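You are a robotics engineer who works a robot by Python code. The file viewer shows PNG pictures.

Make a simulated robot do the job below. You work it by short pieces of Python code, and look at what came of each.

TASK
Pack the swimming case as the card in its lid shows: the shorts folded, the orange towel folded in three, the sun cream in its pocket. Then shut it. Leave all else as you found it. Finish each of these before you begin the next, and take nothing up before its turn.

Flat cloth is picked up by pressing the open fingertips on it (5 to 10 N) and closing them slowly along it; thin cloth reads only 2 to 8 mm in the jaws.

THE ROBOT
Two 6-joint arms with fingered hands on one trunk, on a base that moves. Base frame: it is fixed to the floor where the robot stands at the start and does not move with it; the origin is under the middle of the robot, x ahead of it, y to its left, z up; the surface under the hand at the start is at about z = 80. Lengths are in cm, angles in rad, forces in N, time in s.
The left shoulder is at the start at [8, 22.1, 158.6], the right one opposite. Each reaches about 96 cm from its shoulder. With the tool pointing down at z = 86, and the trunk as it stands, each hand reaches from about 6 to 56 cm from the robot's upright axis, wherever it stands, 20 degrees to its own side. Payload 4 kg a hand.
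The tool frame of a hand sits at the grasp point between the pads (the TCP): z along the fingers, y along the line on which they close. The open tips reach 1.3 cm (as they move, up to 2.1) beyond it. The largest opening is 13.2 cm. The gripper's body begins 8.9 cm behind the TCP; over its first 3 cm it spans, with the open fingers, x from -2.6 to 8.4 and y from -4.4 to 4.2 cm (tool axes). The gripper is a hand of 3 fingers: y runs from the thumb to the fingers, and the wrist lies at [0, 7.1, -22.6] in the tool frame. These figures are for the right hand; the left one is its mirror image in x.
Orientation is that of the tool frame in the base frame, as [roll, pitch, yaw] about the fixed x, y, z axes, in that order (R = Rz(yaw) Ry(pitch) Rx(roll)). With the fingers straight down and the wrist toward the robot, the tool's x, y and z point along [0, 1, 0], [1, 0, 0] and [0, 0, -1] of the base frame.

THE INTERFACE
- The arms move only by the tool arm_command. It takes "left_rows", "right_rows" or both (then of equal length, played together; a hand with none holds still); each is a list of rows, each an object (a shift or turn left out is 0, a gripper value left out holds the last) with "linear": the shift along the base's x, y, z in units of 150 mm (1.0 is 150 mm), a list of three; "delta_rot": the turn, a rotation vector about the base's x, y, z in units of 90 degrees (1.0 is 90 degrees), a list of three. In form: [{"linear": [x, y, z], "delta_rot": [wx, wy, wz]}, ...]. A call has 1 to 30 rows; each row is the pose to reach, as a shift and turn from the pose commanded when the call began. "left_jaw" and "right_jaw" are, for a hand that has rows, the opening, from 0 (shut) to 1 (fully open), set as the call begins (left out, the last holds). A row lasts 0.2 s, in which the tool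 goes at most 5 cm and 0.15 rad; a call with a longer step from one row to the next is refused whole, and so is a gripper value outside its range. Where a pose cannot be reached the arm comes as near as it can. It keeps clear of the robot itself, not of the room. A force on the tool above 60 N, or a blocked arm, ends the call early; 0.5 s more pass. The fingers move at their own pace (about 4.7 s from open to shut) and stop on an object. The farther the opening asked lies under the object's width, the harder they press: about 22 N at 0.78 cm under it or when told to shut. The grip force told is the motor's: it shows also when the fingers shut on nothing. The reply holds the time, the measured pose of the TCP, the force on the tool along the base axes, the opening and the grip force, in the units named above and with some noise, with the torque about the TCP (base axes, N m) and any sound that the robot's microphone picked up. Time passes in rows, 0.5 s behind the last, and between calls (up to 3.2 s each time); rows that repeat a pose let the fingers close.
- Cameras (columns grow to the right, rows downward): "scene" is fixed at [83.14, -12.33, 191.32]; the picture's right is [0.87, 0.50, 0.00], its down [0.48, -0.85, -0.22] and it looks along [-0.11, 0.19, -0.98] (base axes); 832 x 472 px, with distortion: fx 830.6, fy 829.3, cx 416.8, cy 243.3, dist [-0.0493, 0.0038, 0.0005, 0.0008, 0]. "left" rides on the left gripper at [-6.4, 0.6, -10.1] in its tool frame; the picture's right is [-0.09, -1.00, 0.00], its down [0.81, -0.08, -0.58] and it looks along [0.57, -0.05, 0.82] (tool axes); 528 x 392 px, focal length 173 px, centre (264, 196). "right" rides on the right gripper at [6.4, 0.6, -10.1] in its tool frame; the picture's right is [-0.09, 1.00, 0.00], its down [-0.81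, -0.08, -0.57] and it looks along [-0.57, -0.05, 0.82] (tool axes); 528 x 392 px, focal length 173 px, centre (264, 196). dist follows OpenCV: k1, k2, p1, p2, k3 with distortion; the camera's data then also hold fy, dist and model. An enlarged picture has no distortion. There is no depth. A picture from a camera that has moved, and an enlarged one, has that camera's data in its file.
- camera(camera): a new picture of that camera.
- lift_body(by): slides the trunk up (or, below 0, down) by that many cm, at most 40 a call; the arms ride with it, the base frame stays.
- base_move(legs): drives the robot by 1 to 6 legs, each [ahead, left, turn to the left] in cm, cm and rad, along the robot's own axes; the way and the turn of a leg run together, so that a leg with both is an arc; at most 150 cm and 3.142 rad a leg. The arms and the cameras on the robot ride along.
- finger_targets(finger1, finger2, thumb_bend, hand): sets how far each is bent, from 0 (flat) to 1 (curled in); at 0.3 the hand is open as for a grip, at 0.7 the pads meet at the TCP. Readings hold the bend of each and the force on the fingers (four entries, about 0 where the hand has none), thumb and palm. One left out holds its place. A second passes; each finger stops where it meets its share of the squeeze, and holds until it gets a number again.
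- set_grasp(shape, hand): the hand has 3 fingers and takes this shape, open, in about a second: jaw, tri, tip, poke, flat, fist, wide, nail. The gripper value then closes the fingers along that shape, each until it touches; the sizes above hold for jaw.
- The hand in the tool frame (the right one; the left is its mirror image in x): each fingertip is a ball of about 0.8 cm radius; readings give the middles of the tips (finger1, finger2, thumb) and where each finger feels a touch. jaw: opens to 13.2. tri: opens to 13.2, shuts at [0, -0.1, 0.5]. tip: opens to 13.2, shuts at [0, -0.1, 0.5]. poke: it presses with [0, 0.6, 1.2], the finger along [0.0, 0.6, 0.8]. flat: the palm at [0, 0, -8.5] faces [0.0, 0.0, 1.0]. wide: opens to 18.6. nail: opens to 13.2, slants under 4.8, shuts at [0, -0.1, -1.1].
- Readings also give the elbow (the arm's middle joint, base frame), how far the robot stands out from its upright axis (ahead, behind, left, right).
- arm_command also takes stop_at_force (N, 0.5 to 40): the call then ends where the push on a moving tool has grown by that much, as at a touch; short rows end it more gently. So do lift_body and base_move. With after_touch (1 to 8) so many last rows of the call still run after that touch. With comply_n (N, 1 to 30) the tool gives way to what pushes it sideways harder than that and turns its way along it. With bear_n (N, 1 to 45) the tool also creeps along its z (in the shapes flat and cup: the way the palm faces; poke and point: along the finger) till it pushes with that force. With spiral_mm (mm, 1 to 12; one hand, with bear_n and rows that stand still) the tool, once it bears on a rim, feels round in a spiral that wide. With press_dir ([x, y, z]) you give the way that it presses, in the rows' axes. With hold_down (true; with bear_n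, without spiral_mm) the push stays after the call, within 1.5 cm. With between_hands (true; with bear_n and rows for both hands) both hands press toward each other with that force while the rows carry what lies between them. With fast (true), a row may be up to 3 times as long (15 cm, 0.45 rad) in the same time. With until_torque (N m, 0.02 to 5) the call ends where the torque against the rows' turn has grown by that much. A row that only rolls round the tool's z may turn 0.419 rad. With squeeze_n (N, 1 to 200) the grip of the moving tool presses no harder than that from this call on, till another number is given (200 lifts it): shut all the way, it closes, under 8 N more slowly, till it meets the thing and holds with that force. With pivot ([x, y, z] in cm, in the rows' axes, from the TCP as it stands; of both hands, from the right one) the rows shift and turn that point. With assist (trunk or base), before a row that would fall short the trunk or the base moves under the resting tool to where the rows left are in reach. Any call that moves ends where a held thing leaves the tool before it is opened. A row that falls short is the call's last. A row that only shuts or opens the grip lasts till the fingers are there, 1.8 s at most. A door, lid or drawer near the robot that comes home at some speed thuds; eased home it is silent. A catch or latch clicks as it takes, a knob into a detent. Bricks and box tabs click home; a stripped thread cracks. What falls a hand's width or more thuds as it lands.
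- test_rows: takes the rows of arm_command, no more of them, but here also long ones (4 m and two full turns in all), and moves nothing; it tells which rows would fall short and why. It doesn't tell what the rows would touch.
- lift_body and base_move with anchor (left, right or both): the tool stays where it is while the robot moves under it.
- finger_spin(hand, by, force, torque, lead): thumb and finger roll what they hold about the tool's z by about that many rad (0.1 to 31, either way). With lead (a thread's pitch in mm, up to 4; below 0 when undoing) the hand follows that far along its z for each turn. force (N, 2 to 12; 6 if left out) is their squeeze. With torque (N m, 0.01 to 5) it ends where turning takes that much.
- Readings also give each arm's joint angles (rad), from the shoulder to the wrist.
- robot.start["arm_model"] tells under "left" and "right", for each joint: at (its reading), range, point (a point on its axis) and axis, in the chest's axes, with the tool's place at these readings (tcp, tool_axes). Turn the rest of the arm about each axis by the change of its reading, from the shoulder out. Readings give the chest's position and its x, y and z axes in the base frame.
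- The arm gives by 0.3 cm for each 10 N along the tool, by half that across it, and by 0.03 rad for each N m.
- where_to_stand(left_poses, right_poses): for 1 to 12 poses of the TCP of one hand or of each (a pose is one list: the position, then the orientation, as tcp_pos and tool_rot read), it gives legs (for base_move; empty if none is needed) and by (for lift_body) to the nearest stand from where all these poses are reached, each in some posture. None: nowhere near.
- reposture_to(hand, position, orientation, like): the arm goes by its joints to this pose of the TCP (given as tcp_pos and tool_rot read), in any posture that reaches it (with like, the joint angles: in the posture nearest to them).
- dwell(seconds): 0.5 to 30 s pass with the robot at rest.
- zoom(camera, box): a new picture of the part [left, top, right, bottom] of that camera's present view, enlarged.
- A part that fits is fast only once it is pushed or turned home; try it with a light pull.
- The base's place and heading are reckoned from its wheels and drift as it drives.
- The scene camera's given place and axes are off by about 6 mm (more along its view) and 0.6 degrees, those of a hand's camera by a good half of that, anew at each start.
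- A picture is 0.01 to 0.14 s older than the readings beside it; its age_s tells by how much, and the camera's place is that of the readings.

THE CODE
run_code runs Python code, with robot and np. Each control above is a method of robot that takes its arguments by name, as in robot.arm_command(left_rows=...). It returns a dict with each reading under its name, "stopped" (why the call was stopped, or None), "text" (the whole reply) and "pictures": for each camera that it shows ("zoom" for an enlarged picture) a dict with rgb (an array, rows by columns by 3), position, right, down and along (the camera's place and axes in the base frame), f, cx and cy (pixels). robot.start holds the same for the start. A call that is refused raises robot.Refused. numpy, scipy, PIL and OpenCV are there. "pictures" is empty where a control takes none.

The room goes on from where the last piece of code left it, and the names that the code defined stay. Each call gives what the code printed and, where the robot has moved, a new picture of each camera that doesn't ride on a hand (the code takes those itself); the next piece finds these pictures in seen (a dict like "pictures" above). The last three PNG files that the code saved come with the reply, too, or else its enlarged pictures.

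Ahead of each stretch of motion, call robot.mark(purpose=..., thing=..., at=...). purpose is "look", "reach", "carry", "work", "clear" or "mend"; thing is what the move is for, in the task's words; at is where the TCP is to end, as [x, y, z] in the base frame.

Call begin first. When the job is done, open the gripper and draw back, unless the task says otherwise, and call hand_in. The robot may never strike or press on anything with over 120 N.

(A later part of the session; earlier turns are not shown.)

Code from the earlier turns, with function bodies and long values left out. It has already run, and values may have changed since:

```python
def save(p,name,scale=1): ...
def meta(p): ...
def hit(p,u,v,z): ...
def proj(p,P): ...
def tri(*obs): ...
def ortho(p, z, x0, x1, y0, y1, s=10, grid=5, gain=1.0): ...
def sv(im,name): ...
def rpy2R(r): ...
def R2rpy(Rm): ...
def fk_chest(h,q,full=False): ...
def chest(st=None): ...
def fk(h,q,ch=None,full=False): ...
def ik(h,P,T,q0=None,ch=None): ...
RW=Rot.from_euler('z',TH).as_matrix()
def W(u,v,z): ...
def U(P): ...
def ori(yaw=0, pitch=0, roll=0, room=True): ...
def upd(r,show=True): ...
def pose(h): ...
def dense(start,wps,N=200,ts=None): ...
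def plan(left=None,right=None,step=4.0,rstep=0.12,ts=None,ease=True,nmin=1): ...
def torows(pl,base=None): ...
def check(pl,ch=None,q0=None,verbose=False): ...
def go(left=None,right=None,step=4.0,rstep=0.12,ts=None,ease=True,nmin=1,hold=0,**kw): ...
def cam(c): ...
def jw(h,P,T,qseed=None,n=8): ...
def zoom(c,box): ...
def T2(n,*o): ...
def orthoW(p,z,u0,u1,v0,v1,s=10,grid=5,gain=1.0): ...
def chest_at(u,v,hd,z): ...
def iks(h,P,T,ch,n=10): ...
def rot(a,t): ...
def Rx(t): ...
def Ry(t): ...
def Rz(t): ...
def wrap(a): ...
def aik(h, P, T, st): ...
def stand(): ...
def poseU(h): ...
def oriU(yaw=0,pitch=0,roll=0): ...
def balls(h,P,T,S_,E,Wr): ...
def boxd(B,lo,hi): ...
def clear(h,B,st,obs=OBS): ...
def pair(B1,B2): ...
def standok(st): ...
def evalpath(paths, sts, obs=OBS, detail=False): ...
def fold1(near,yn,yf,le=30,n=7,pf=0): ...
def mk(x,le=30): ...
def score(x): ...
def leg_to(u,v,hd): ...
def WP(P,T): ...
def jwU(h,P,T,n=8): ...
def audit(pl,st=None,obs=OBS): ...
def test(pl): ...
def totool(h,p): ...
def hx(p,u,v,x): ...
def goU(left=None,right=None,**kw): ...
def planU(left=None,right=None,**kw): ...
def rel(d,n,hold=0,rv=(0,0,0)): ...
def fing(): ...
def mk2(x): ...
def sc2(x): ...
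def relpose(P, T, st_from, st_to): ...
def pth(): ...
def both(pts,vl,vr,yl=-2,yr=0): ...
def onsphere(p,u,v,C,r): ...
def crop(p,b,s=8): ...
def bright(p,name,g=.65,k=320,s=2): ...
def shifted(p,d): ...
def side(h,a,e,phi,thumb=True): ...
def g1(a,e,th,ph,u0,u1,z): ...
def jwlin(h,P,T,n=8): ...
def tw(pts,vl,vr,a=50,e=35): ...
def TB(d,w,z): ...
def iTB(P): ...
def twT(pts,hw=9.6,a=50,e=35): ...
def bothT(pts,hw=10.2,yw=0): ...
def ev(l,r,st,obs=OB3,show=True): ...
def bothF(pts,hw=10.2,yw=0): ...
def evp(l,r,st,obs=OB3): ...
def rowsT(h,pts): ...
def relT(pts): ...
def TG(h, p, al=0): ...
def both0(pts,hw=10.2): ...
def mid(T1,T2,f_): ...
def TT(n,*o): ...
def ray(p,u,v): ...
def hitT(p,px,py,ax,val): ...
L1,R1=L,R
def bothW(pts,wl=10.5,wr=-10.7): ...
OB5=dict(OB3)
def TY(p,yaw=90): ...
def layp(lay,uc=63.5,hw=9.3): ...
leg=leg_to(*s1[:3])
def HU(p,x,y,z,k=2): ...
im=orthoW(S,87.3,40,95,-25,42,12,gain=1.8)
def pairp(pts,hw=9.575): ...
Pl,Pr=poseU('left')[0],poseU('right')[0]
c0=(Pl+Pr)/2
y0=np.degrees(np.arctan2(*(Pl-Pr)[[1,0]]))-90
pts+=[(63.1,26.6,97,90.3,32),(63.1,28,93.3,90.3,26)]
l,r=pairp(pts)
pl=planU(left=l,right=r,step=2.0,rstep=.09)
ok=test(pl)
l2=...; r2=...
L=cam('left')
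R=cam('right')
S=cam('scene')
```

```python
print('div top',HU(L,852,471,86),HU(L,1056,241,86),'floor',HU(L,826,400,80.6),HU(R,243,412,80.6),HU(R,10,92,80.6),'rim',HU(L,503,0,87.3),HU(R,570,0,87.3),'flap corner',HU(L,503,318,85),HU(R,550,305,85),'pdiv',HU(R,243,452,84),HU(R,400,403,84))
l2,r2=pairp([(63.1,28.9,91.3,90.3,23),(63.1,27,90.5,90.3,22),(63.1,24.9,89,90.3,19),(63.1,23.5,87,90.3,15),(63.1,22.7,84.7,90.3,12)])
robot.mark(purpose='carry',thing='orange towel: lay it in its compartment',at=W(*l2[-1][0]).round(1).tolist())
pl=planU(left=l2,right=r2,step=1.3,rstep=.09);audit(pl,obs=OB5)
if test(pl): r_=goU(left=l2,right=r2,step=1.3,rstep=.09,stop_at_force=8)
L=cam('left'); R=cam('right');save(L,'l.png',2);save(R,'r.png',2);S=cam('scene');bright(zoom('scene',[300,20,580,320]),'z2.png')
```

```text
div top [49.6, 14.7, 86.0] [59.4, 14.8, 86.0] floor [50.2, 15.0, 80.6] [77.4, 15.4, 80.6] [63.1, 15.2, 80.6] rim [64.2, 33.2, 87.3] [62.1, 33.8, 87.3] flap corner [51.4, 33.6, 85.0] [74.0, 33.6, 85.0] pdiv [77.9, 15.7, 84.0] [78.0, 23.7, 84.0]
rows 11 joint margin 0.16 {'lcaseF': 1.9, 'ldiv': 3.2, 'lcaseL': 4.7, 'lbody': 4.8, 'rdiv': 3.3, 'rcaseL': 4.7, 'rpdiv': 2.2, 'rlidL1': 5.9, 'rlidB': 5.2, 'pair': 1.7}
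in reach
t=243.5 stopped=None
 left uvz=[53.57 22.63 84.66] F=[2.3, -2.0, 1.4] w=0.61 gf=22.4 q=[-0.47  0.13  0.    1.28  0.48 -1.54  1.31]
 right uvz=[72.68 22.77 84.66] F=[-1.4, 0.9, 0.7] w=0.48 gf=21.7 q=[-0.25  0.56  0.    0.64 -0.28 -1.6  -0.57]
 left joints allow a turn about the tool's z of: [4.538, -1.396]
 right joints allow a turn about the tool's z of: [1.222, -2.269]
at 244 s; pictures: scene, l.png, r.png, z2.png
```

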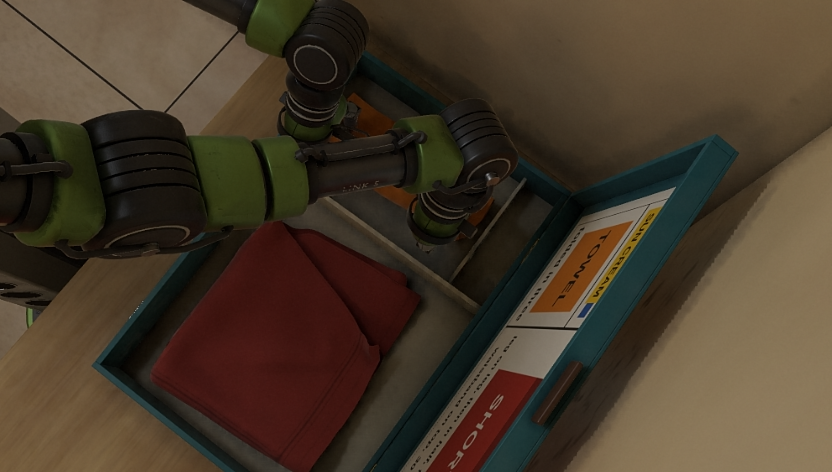

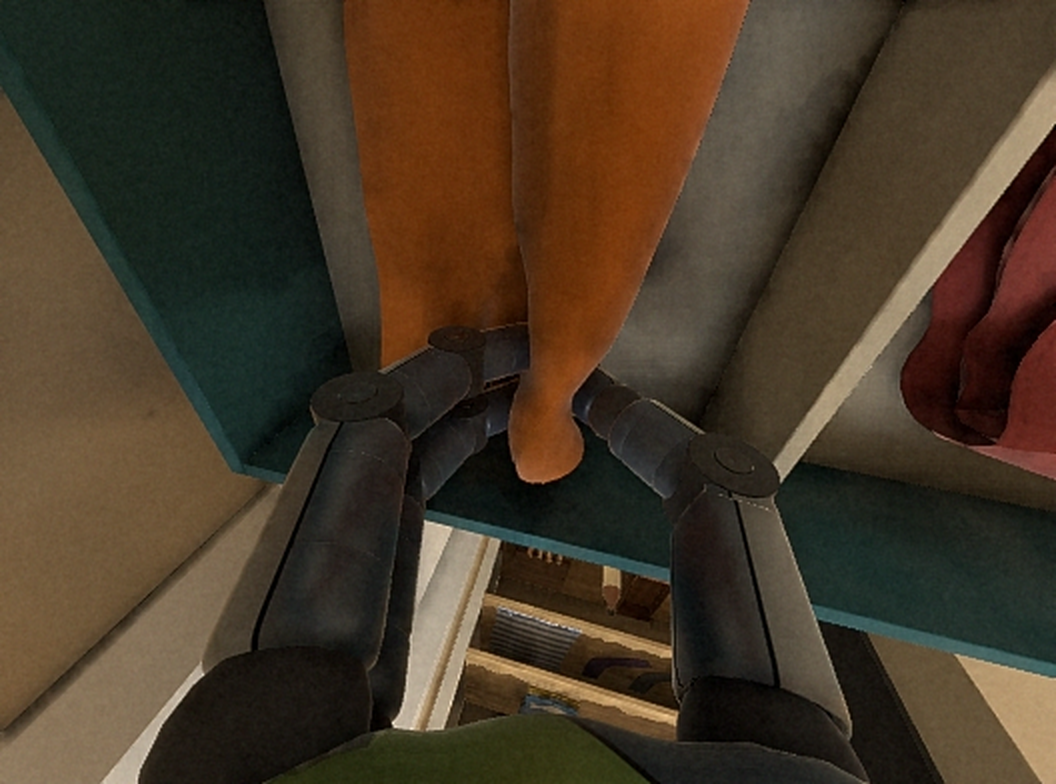

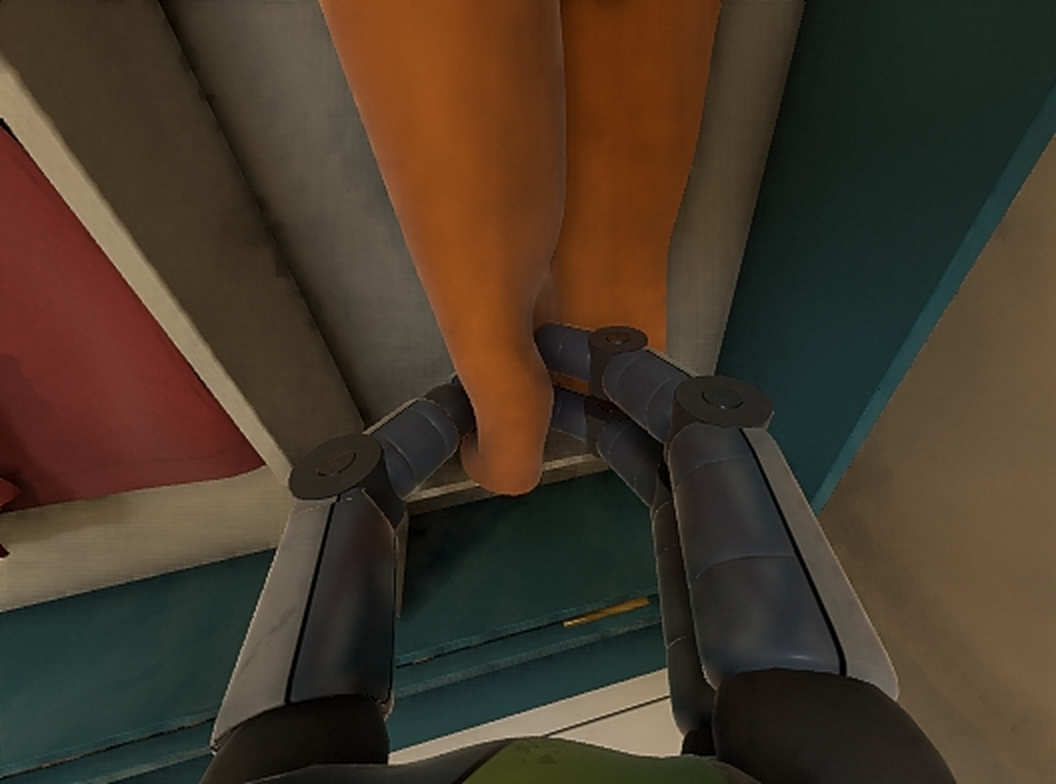

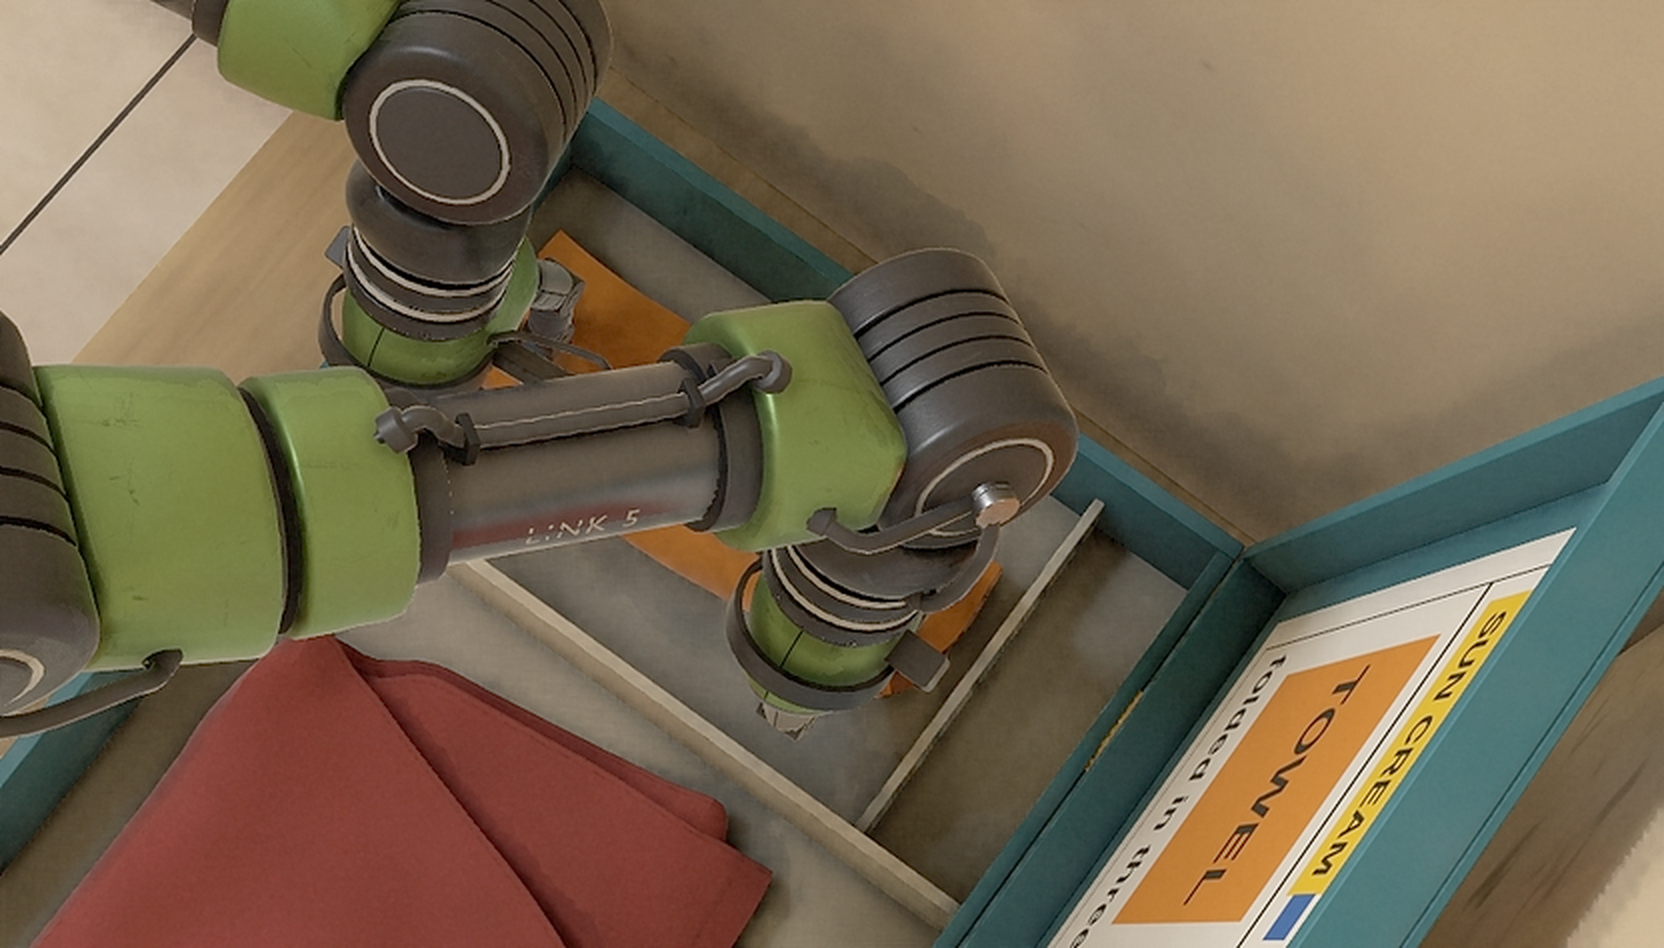

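```python
for z in(82,83): print(z,HU(L,382,340,z),HU(L,345,0,z),HU(R,667,330,z),HU(R,720,0,z))
print('left wall floor',HU(L,265,0,80.6),HU(L,348,370,80.6),HU(R,803,0,80.6),HU(R,718,370,80.6),'div floor',HU(L,905,0,80.6),HU(L,710,410,80.6),HU(R,160,0,80.6),HU(R,360,415,80.6))
def hitU(p,px,py,ax,val):
    o,d=ray(p,px,py);o=U(o);d=RW.T@d;return o+d*(val-o[ax])/d[ax]
print('apex',hitU(L,545/2,482/2,0,51.2).round(1),hitU(R,505/2,493/2,0,75.6).round(1))
print('R side',[hitU(R,x/2,y/2,0,75.6).round(1) for x,y in[(550,385),(590,393)]])
```

```text
82 [52.2, 29.9, 82.0] [62.8, 29.4, 82.0] [73.5, 29.7, 82.0] [63.4, 29.8, 82.0]
83 [52.9, 29.2, 83.0] [62.6, 28.7, 83.0] [72.9, 29.0, 83.0] [63.7, 29.1, 83.0]
left wall floor [63.0, 33.1, 80.6] [49.0, 33.3, 80.6] [63.2, 33.7, 80.6] [77.3, 34.1, 80.6] div floor [63.9, 15.1, 80.6] [51.1, 14.7, 80.6] [62.5, 15.3, 80.6] [75.7, 15.4, 80.6]
apex [51.2 21.3 87. ] [75.6 21.3 87. ]
R side [array([75.6, 24.3, 81.4]), array([75.6, 25.9, 82.6])]
at 244 s; pictures: none, as the robot has not moved
```

```python
robot.mark(purpose='clear',thing='orange towel: let go in its compartment',at=W(53.6,19.2,94).round(1).tolist())
def relU(pts): return [{'linear':((RW@np.array(p,float))/15).tolist(),'delta_rot':[0,0,0]} for p in pts]
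pp_=[(0,0,0),(0,0,.1),(0,-.1,.3),(0,-.4,.7),(0,-.9,1.2),(0,-1.6,1.8),(0,-2.4,2.5),(0,-3.2,3.3),(0,-3.9,4.3),(0,-4.4,5.6),(0,-4.6,7.2)]
rows=relU(pp_);t_=robot.test_rows(left_rows=rows,right_rows=rows)['text'];print(t_[:300])
if 'fall short' not in t_: r_=upd(robot.arm_command(left_rows=rows,right_rows=rows,left_jaw=4.2/13.2,right_jaw=4.2/13.2))
L=cam('left'); R=cam('right');save(L,'l.png',2);save(R,'r.png',2);S=cam('scene');bright(zoom('scene',[300,20,580,320]),'z2.png')
```

```text
every row is in reach
left fingertips at the last pose, as now bent (base frame): [[56.5, 12.2, 91.7], [54.1, 12.4, 91.5], [55.1, 10.4, 91.2]]
right fingertips at the last pose, as now bent (base frame): [[73.2, 10.6, 91.7], [75.6, 10.2, 91.7], [74.2, 8.3, 91.1]]
t=247.1 stopped=None
 left uvz=[53.46 18.   91.85] F=[1.1, -1.3, 0.4] w=4.28 gf=0.1 q=[-0.58  0.07  0.    1.56  0.49 -1.69  1.5 ]
 right uvz=[72.69 18.11 91.86] F=[0.1, 0.4, -0.1] w=4.28 gf=0.0 q=[-0.2   0.33  0.    1.22 -0.32 -1.93 -0.73]
 left joints allow a turn about the tool's z of: [0.524, -1.396]
 right joints allow a turn about the tool's z of: [0.349, -2.269]
at 247 s; pictures: scene, l.png, r.png, z2.png
```

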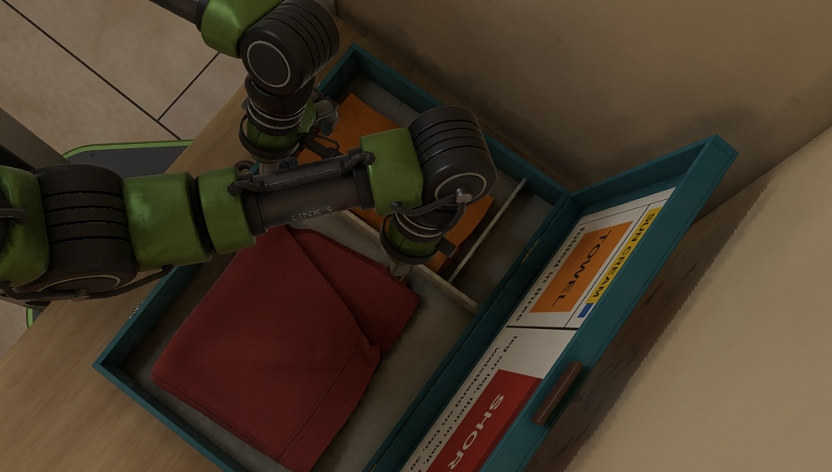

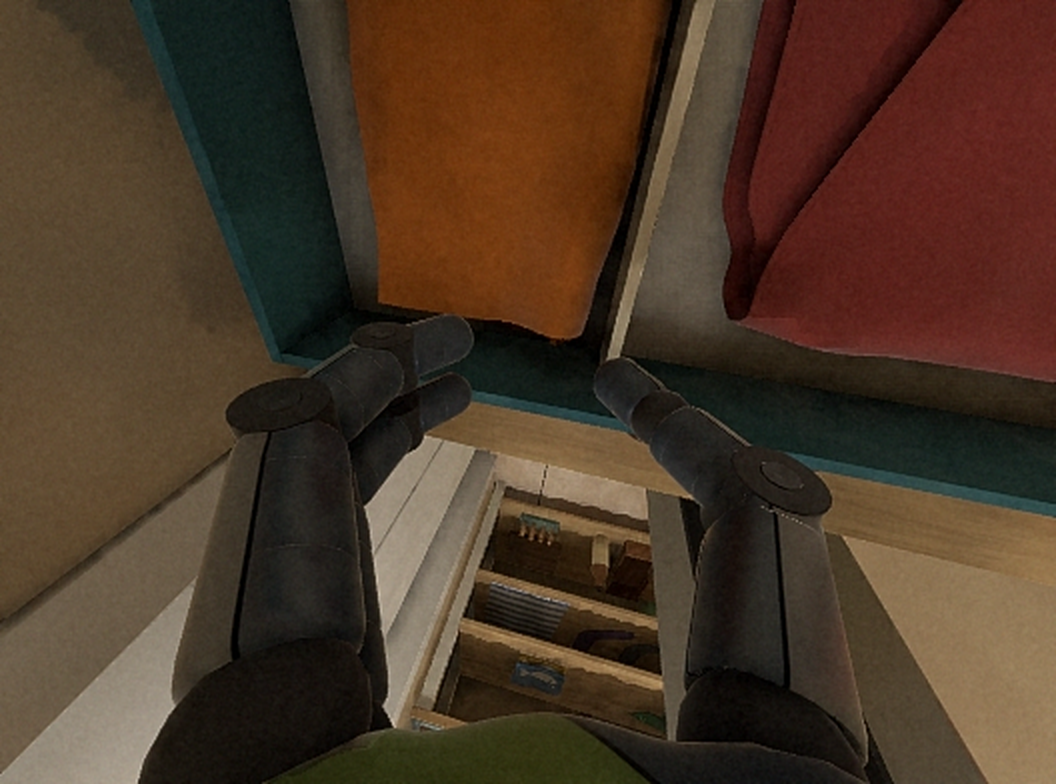

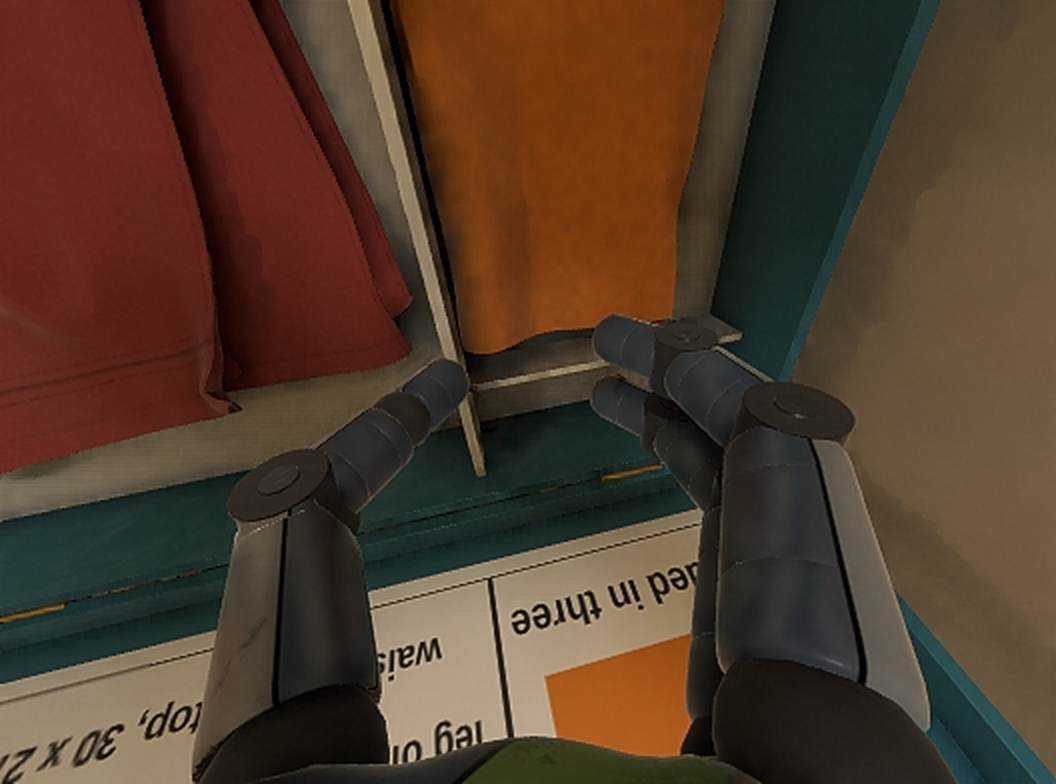

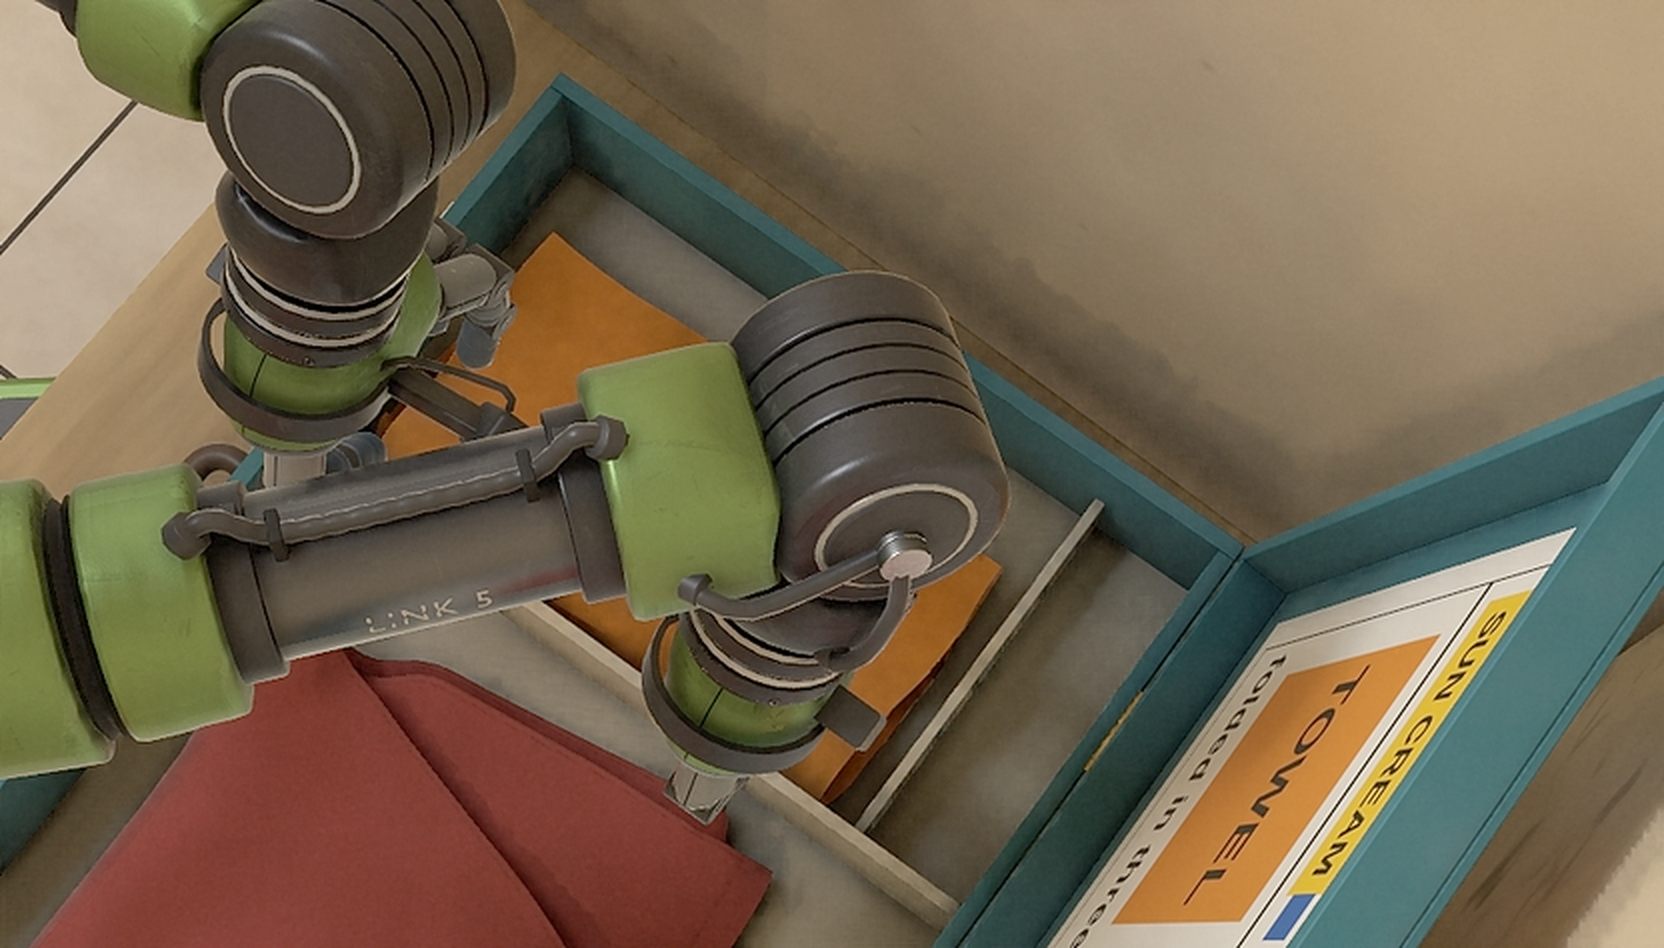

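```python
OB6=dict(OB5)
for k_ in('lidL1','lidL2','lidL3','lidT','lidB'): OB6.pop(k_)
OB6.update({'caseR':((48,-20,70),(84.3,-18.8,87.4)),'caseB':((83.2,-20,70),(84.5,34.4,87.6))})
r=[((72,10,97),TY(24,72)),((73,-12,99),TY(30,25)),((80,-28,95),TY(30,0))]
pl=planU(right=r,step=4,rstep=.13);audit(pl,obs=OB6);ok=test(pl)
robot.mark(purpose='reach',thing='sun cream',at=W(*r[-1][0]).round(1).tolist())
if ok: r_=goU(right=r,step=4,rstep=.13,right_jaw=6/13.2)
Rp=R;L=cam('left'); R=cam('right');save(R,'r.png',2);S=cam('scene');bright(zoom('scene',[300,20,580,320]),'z2.png')
```

```text
rows 15 joint margin -0.04 {'rdiv': 5.9, 'rlid1': 5.6, 'rpost': 5.4, 'rbody': 4.9, 'lcaseF': 4.6, 'ldiv': 5.3, 'lbody': 5.1, 'pair': 1.7}
right hand would fall short: row 3, 4, 5, 6, 7 (row 3: joint 5 at its end (1 is at the shoulder); short by 2.2 cm and 0.087 rad; another posture of the arm reaches the last pose; with assist the robot looks for a place from which the rows are in reach)
right fingertips at the last pose, as now bent (base frame): [[79.1, -36.2, 96.0], [78.8, -38.6, 96.0], [73.8, -36.8, 93.2]]
at 247 s; pictures: scene, r.png, z2.png
```

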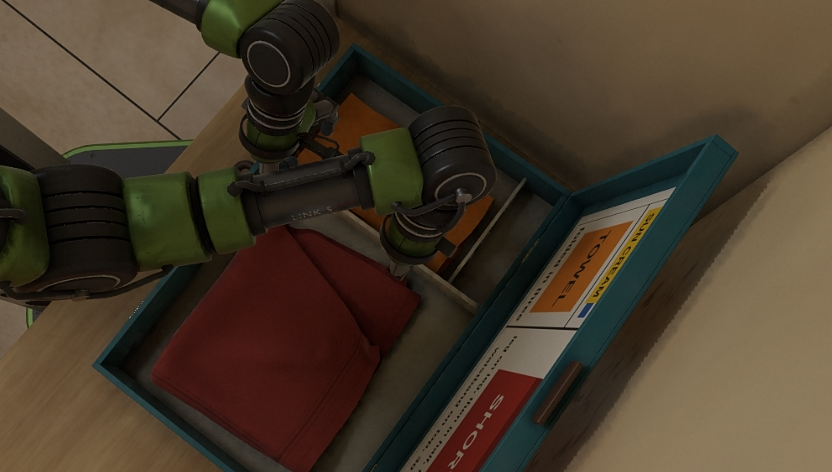

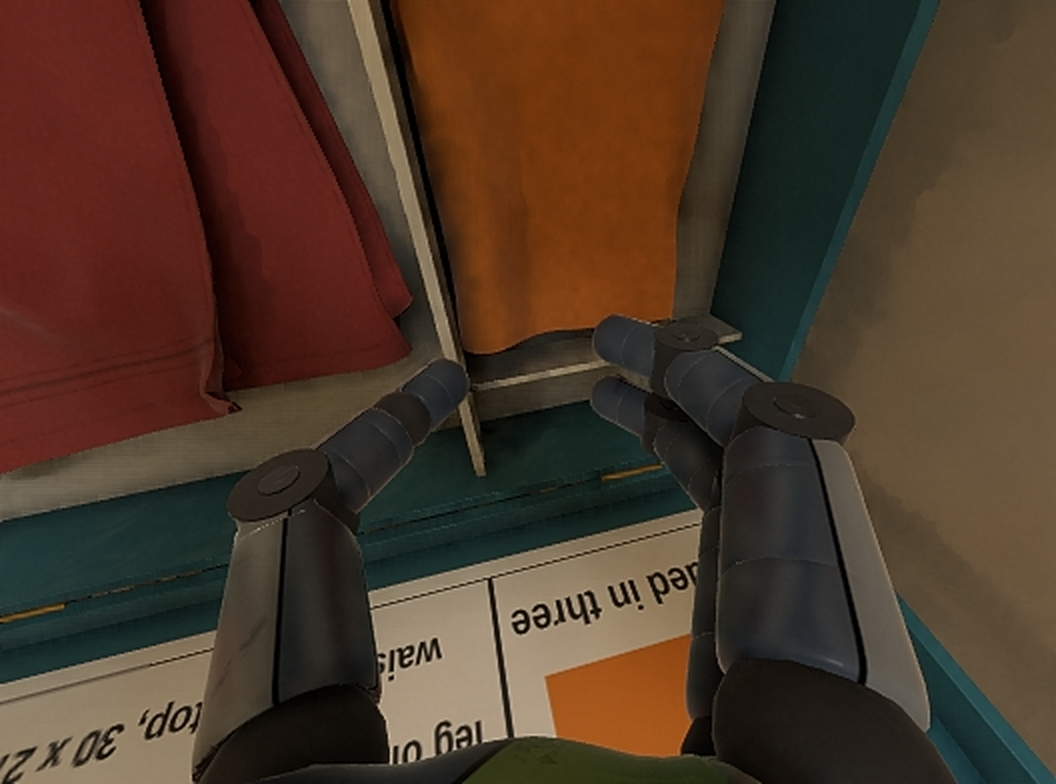

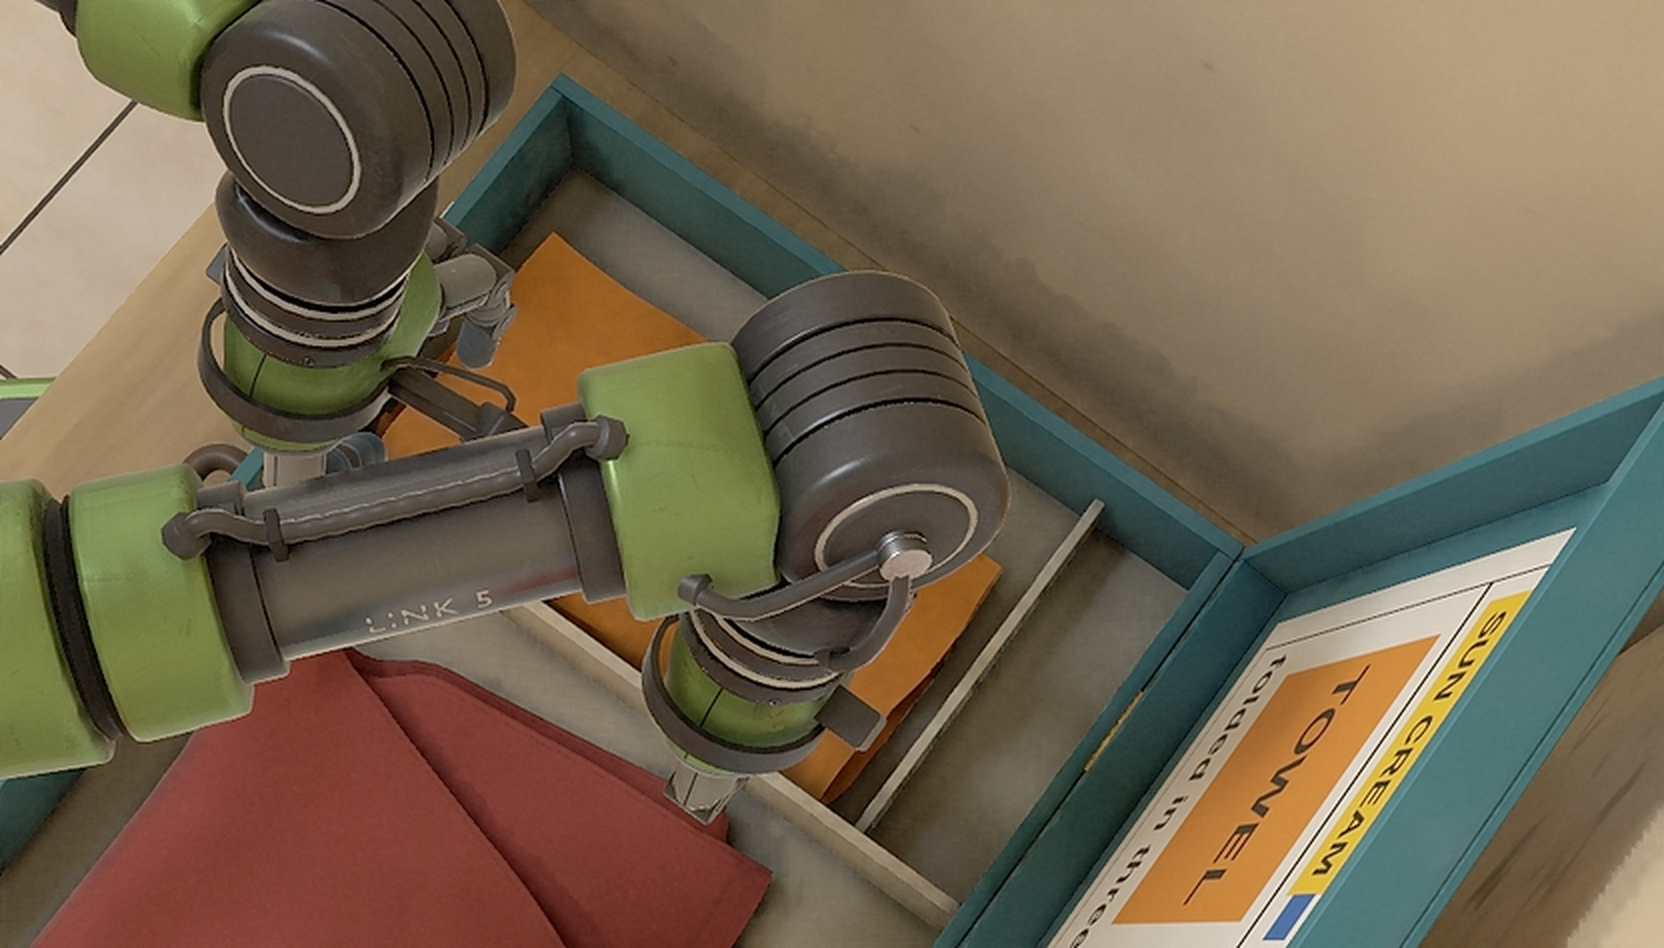

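```python
r=[((72,10,94.5),TY(27,74)),((73,-12,96),TY(33,27)),((81,-28,93),TY(28,0))]
pl=planU(right=r,step=4,rstep=.13);audit(pl,obs=OB6);ok=test(pl)
robot.mark(purpose='reach',thing='sun cream',at=W(*r[-1][0]).round(1).tolist())
if ok: r_=goU(right=r,step=4,rstep=.13,right_jaw=6/13.2)
Rp=R;L=cam('left'); R=cam('right');save(R,'r.png',2);S=cam('scene');bright(zoom('scene',[300,20,580,320]),'z2.png')
```

```text
rows 15 joint margin 0.06 {'rdiv': 5.4, 'rlid1': 5.0, 'rpost': 3.5, 'rrail': 4.5, 'rbody': 4.5, 'lcaseF': 4.6, 'ldiv': 5.3, 'lbody': 5.1, 'pair': 1.6}
in reach
t=251.2 stopped=None
 left uvz=[53.55 17.93 91.83] F=[1.3, -1.4, 0.9] w=4.28 gf=0.0 q=[-0.58  0.08  0.    1.56  0.49 -1.69  1.5 ]
 right uvz=[ 81.08 -28.03  92.99] F=[-1.5, 0.7, 1.1] w=5.98 gf=0.0 q=[ 0.96 -0.04  0.    1.72 -0.06 -1.87 -0.28]
 right joints allow a turn about the tool's z of: [3.142, -2.443]
at 251 s; pictures: scene, r.png, z2.png
```

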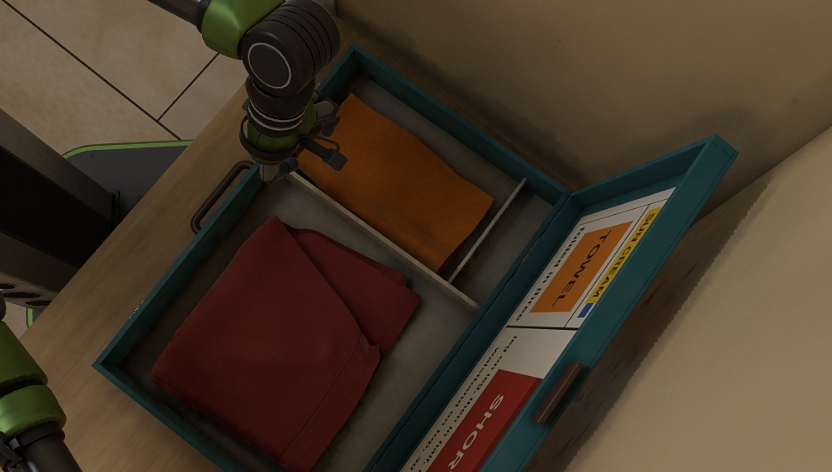

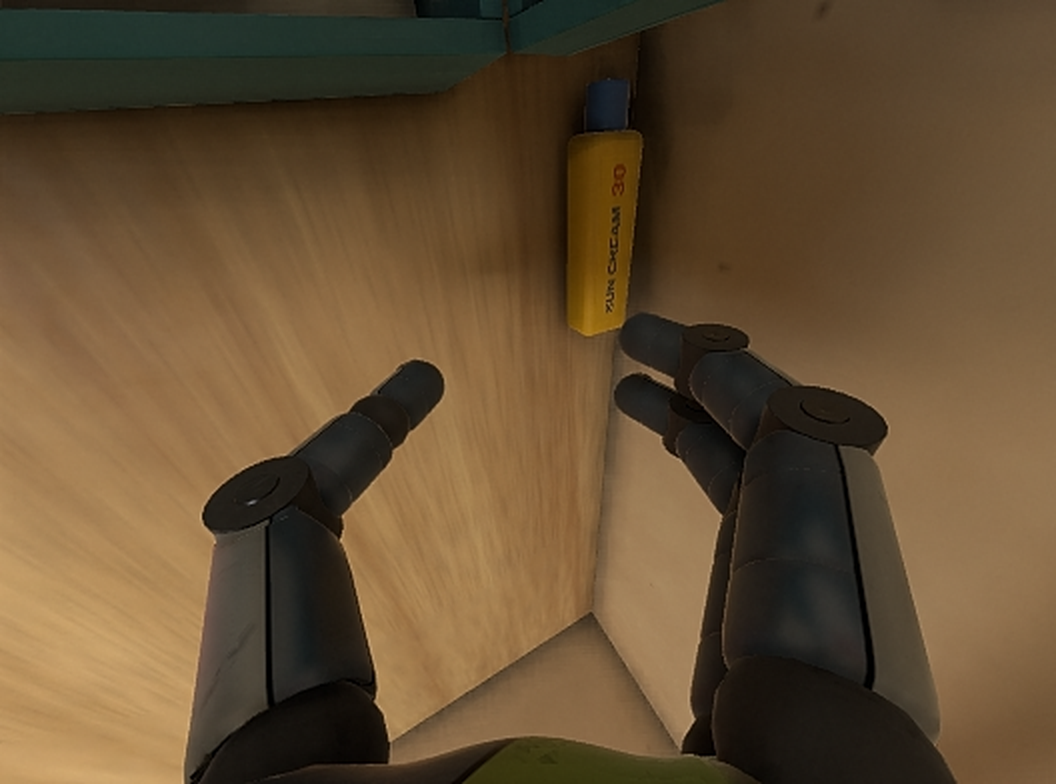

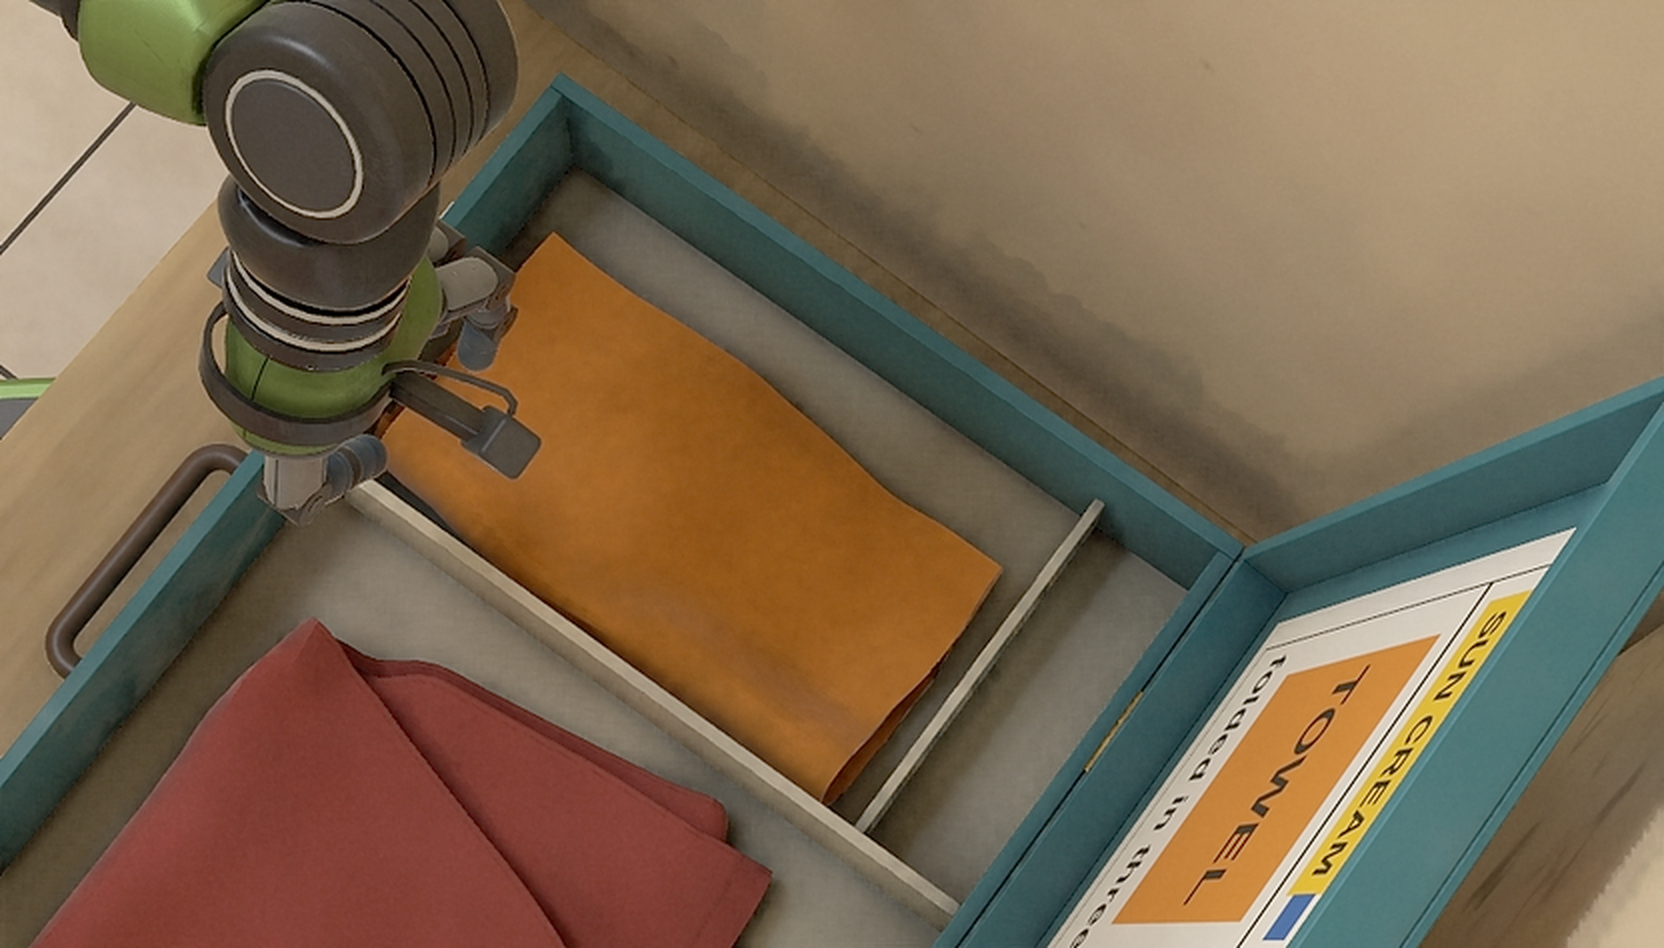

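```python
sv(orthoW(S,83,44,88,8,38,22,gain=1.7),'o1.png')
ZB=zoom('right',[240,25,360,185]);print(ZB['rgb'].shape,ZB['f'],ZB['cx'],ZB['cy']);bright(ZB,'z1.png')
ZL=zoom('left',[130,90,330,200]);bright(ZL,'z2.png')
print(U(R['position']))
print('wall line',[HU(R,x,y,79.9) for x,y in[(640,35),(616,345),(592,612)]])
print('case corner',HU(R,446,90,79.9),HU(R,507,52,87.3))
```

```text
(392, 528, 3) 424.5 175.8 419.0
[ 76.90237458 -21.5750871  102.24      ]
wall line [[96.9, -16.6, 79.9], [96.5, -37.1, 79.9], [95.0, -89.8, 79.9]]
case corner [84.3, -18.7, 79.9] [84.3, -18.7, 87.3]
at 251 s; pictures: o1.png, z1.png, z2.png
```

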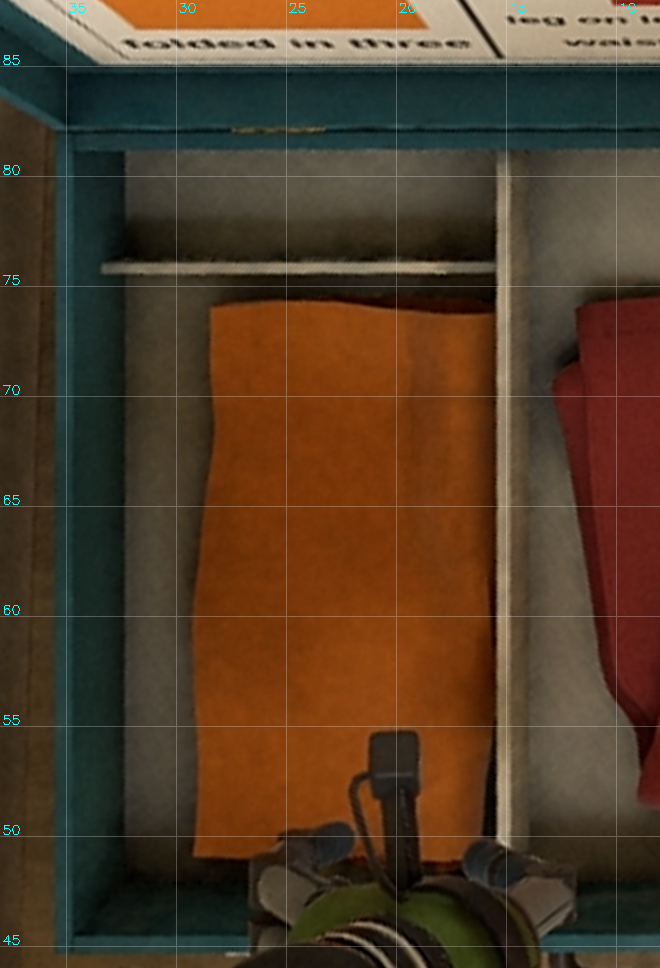

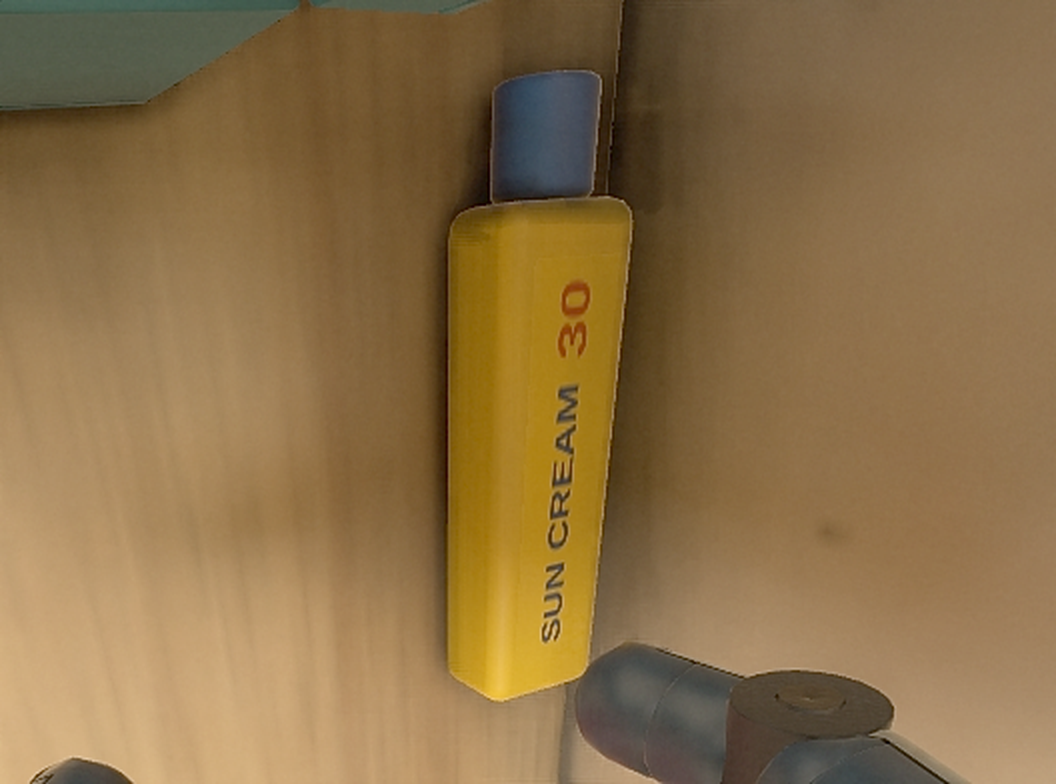

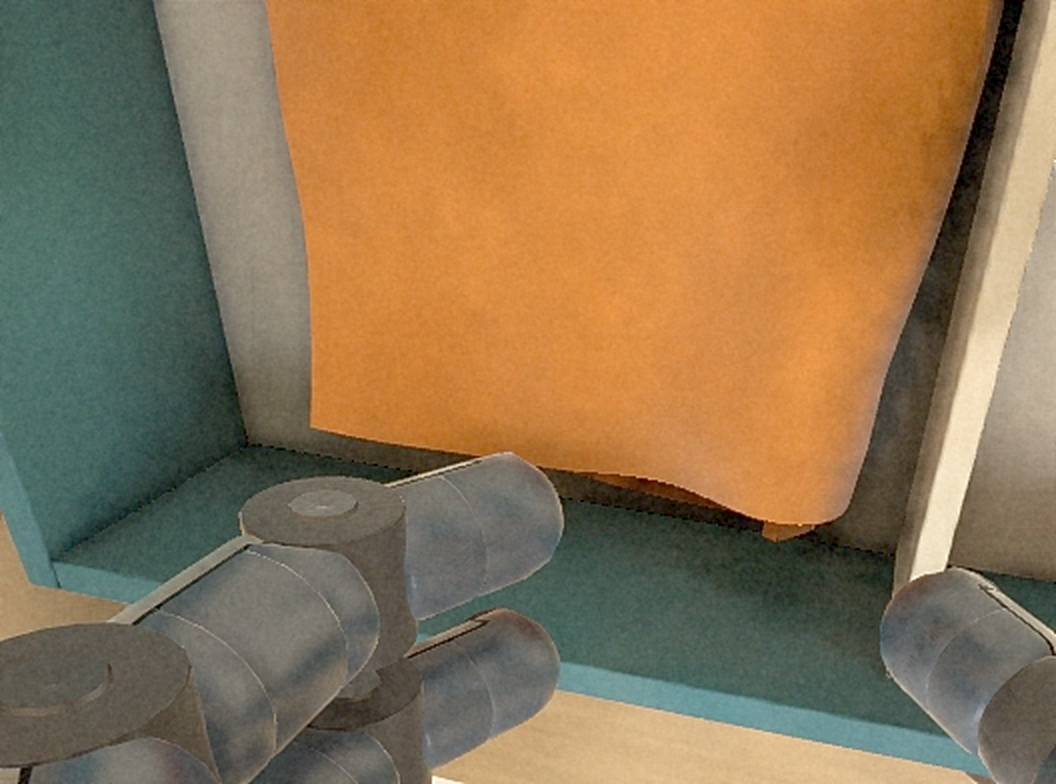

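```python
a1=HU(ZB,449,240,80.1);a2=HU(ZB,448,672,80.1);print('near bottom edge',a1,a2)
for z in(82.5,83,83.5): print(z,'top near',HU(ZB,520,215,z),HU(ZB,497,702,z),'top far',HU(ZB,633,212,z),HU(ZB,586,675,z),'text',HU(ZB,574,290,z),HU(ZB,551,640,z))
for z in(81.3,81.6): print(z,'cap',HU(ZB,492,90,z-.8),HU(ZB,602,80,z+.8),HU(ZB,546,72,z+1),HU(ZB,546,200,z+1.2))
print('table back edge',HU(ZB,621,10,79.9),HU(ZB,612,190,79.9),HU(ZB,562,760,79.9))
# older pictures from the side for the height
for p_,nm in((L1,'L1'),): print(proj(p_,W(91,-21.5,79.9)),proj(p_,W(91,-21.5,83)),proj(p_,W(91,-33,83)))
from PIL import Image
Image.fromarray(np.asarray(L1['rgb'])[95:145,215:245].astype('uint8')).resize((480,800),Image.BICUBIC).save('z3.png')
```

```text
near bottom edge [91.5, -21.7, 80.1] [91.1, -33.4, 80.1]
82.5 top near [91.9, -21.3, 82.5] [91.4, -33.6, 82.5] top far [95.3, -21.5, 82.5] [94.9, -33.8, 82.5] text [93.6, -23.0, 82.5] [93.4, -32.1, 82.5]
83 top near [91.5, -21.4, 83.0] [91.0, -33.3, 83.0] top far [94.8, -21.5, 83.0] [94.5, -33.5, 83.0] text [93.2, -22.9, 83.0] [93.0, -31.9, 83.0]
83.5 top near [91.1, -21.4, 83.5] [90.6, -33.0, 83.5] top far [94.4, -21.5, 83.5] [94.0, -33.1, 83.5] text [92.7, -22.9, 83.5] [92.6, -31.6, 83.5]
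81.3 cap [92.5, -18.9, 80.5] [94.4, -19.0, 82.1] [92.6, -18.8, 82.3] [92.6, -21.1, 82.5]
81.6 cap [92.3, -18.9, 80.8] [94.2, -19.0, 82.4] [92.4, -18.9, 82.6] [92.4, -21.1, 82.8]
table back edge [96.8, -17.4, 79.9] [96.9, -21.0, 79.9] [96.4, -38.7, 79.9]
[232.78317038 135.12473606] [224.95035271 134.76248271] [223.94148879 102.51191709]
at 251 s; pictures: z3.png
```

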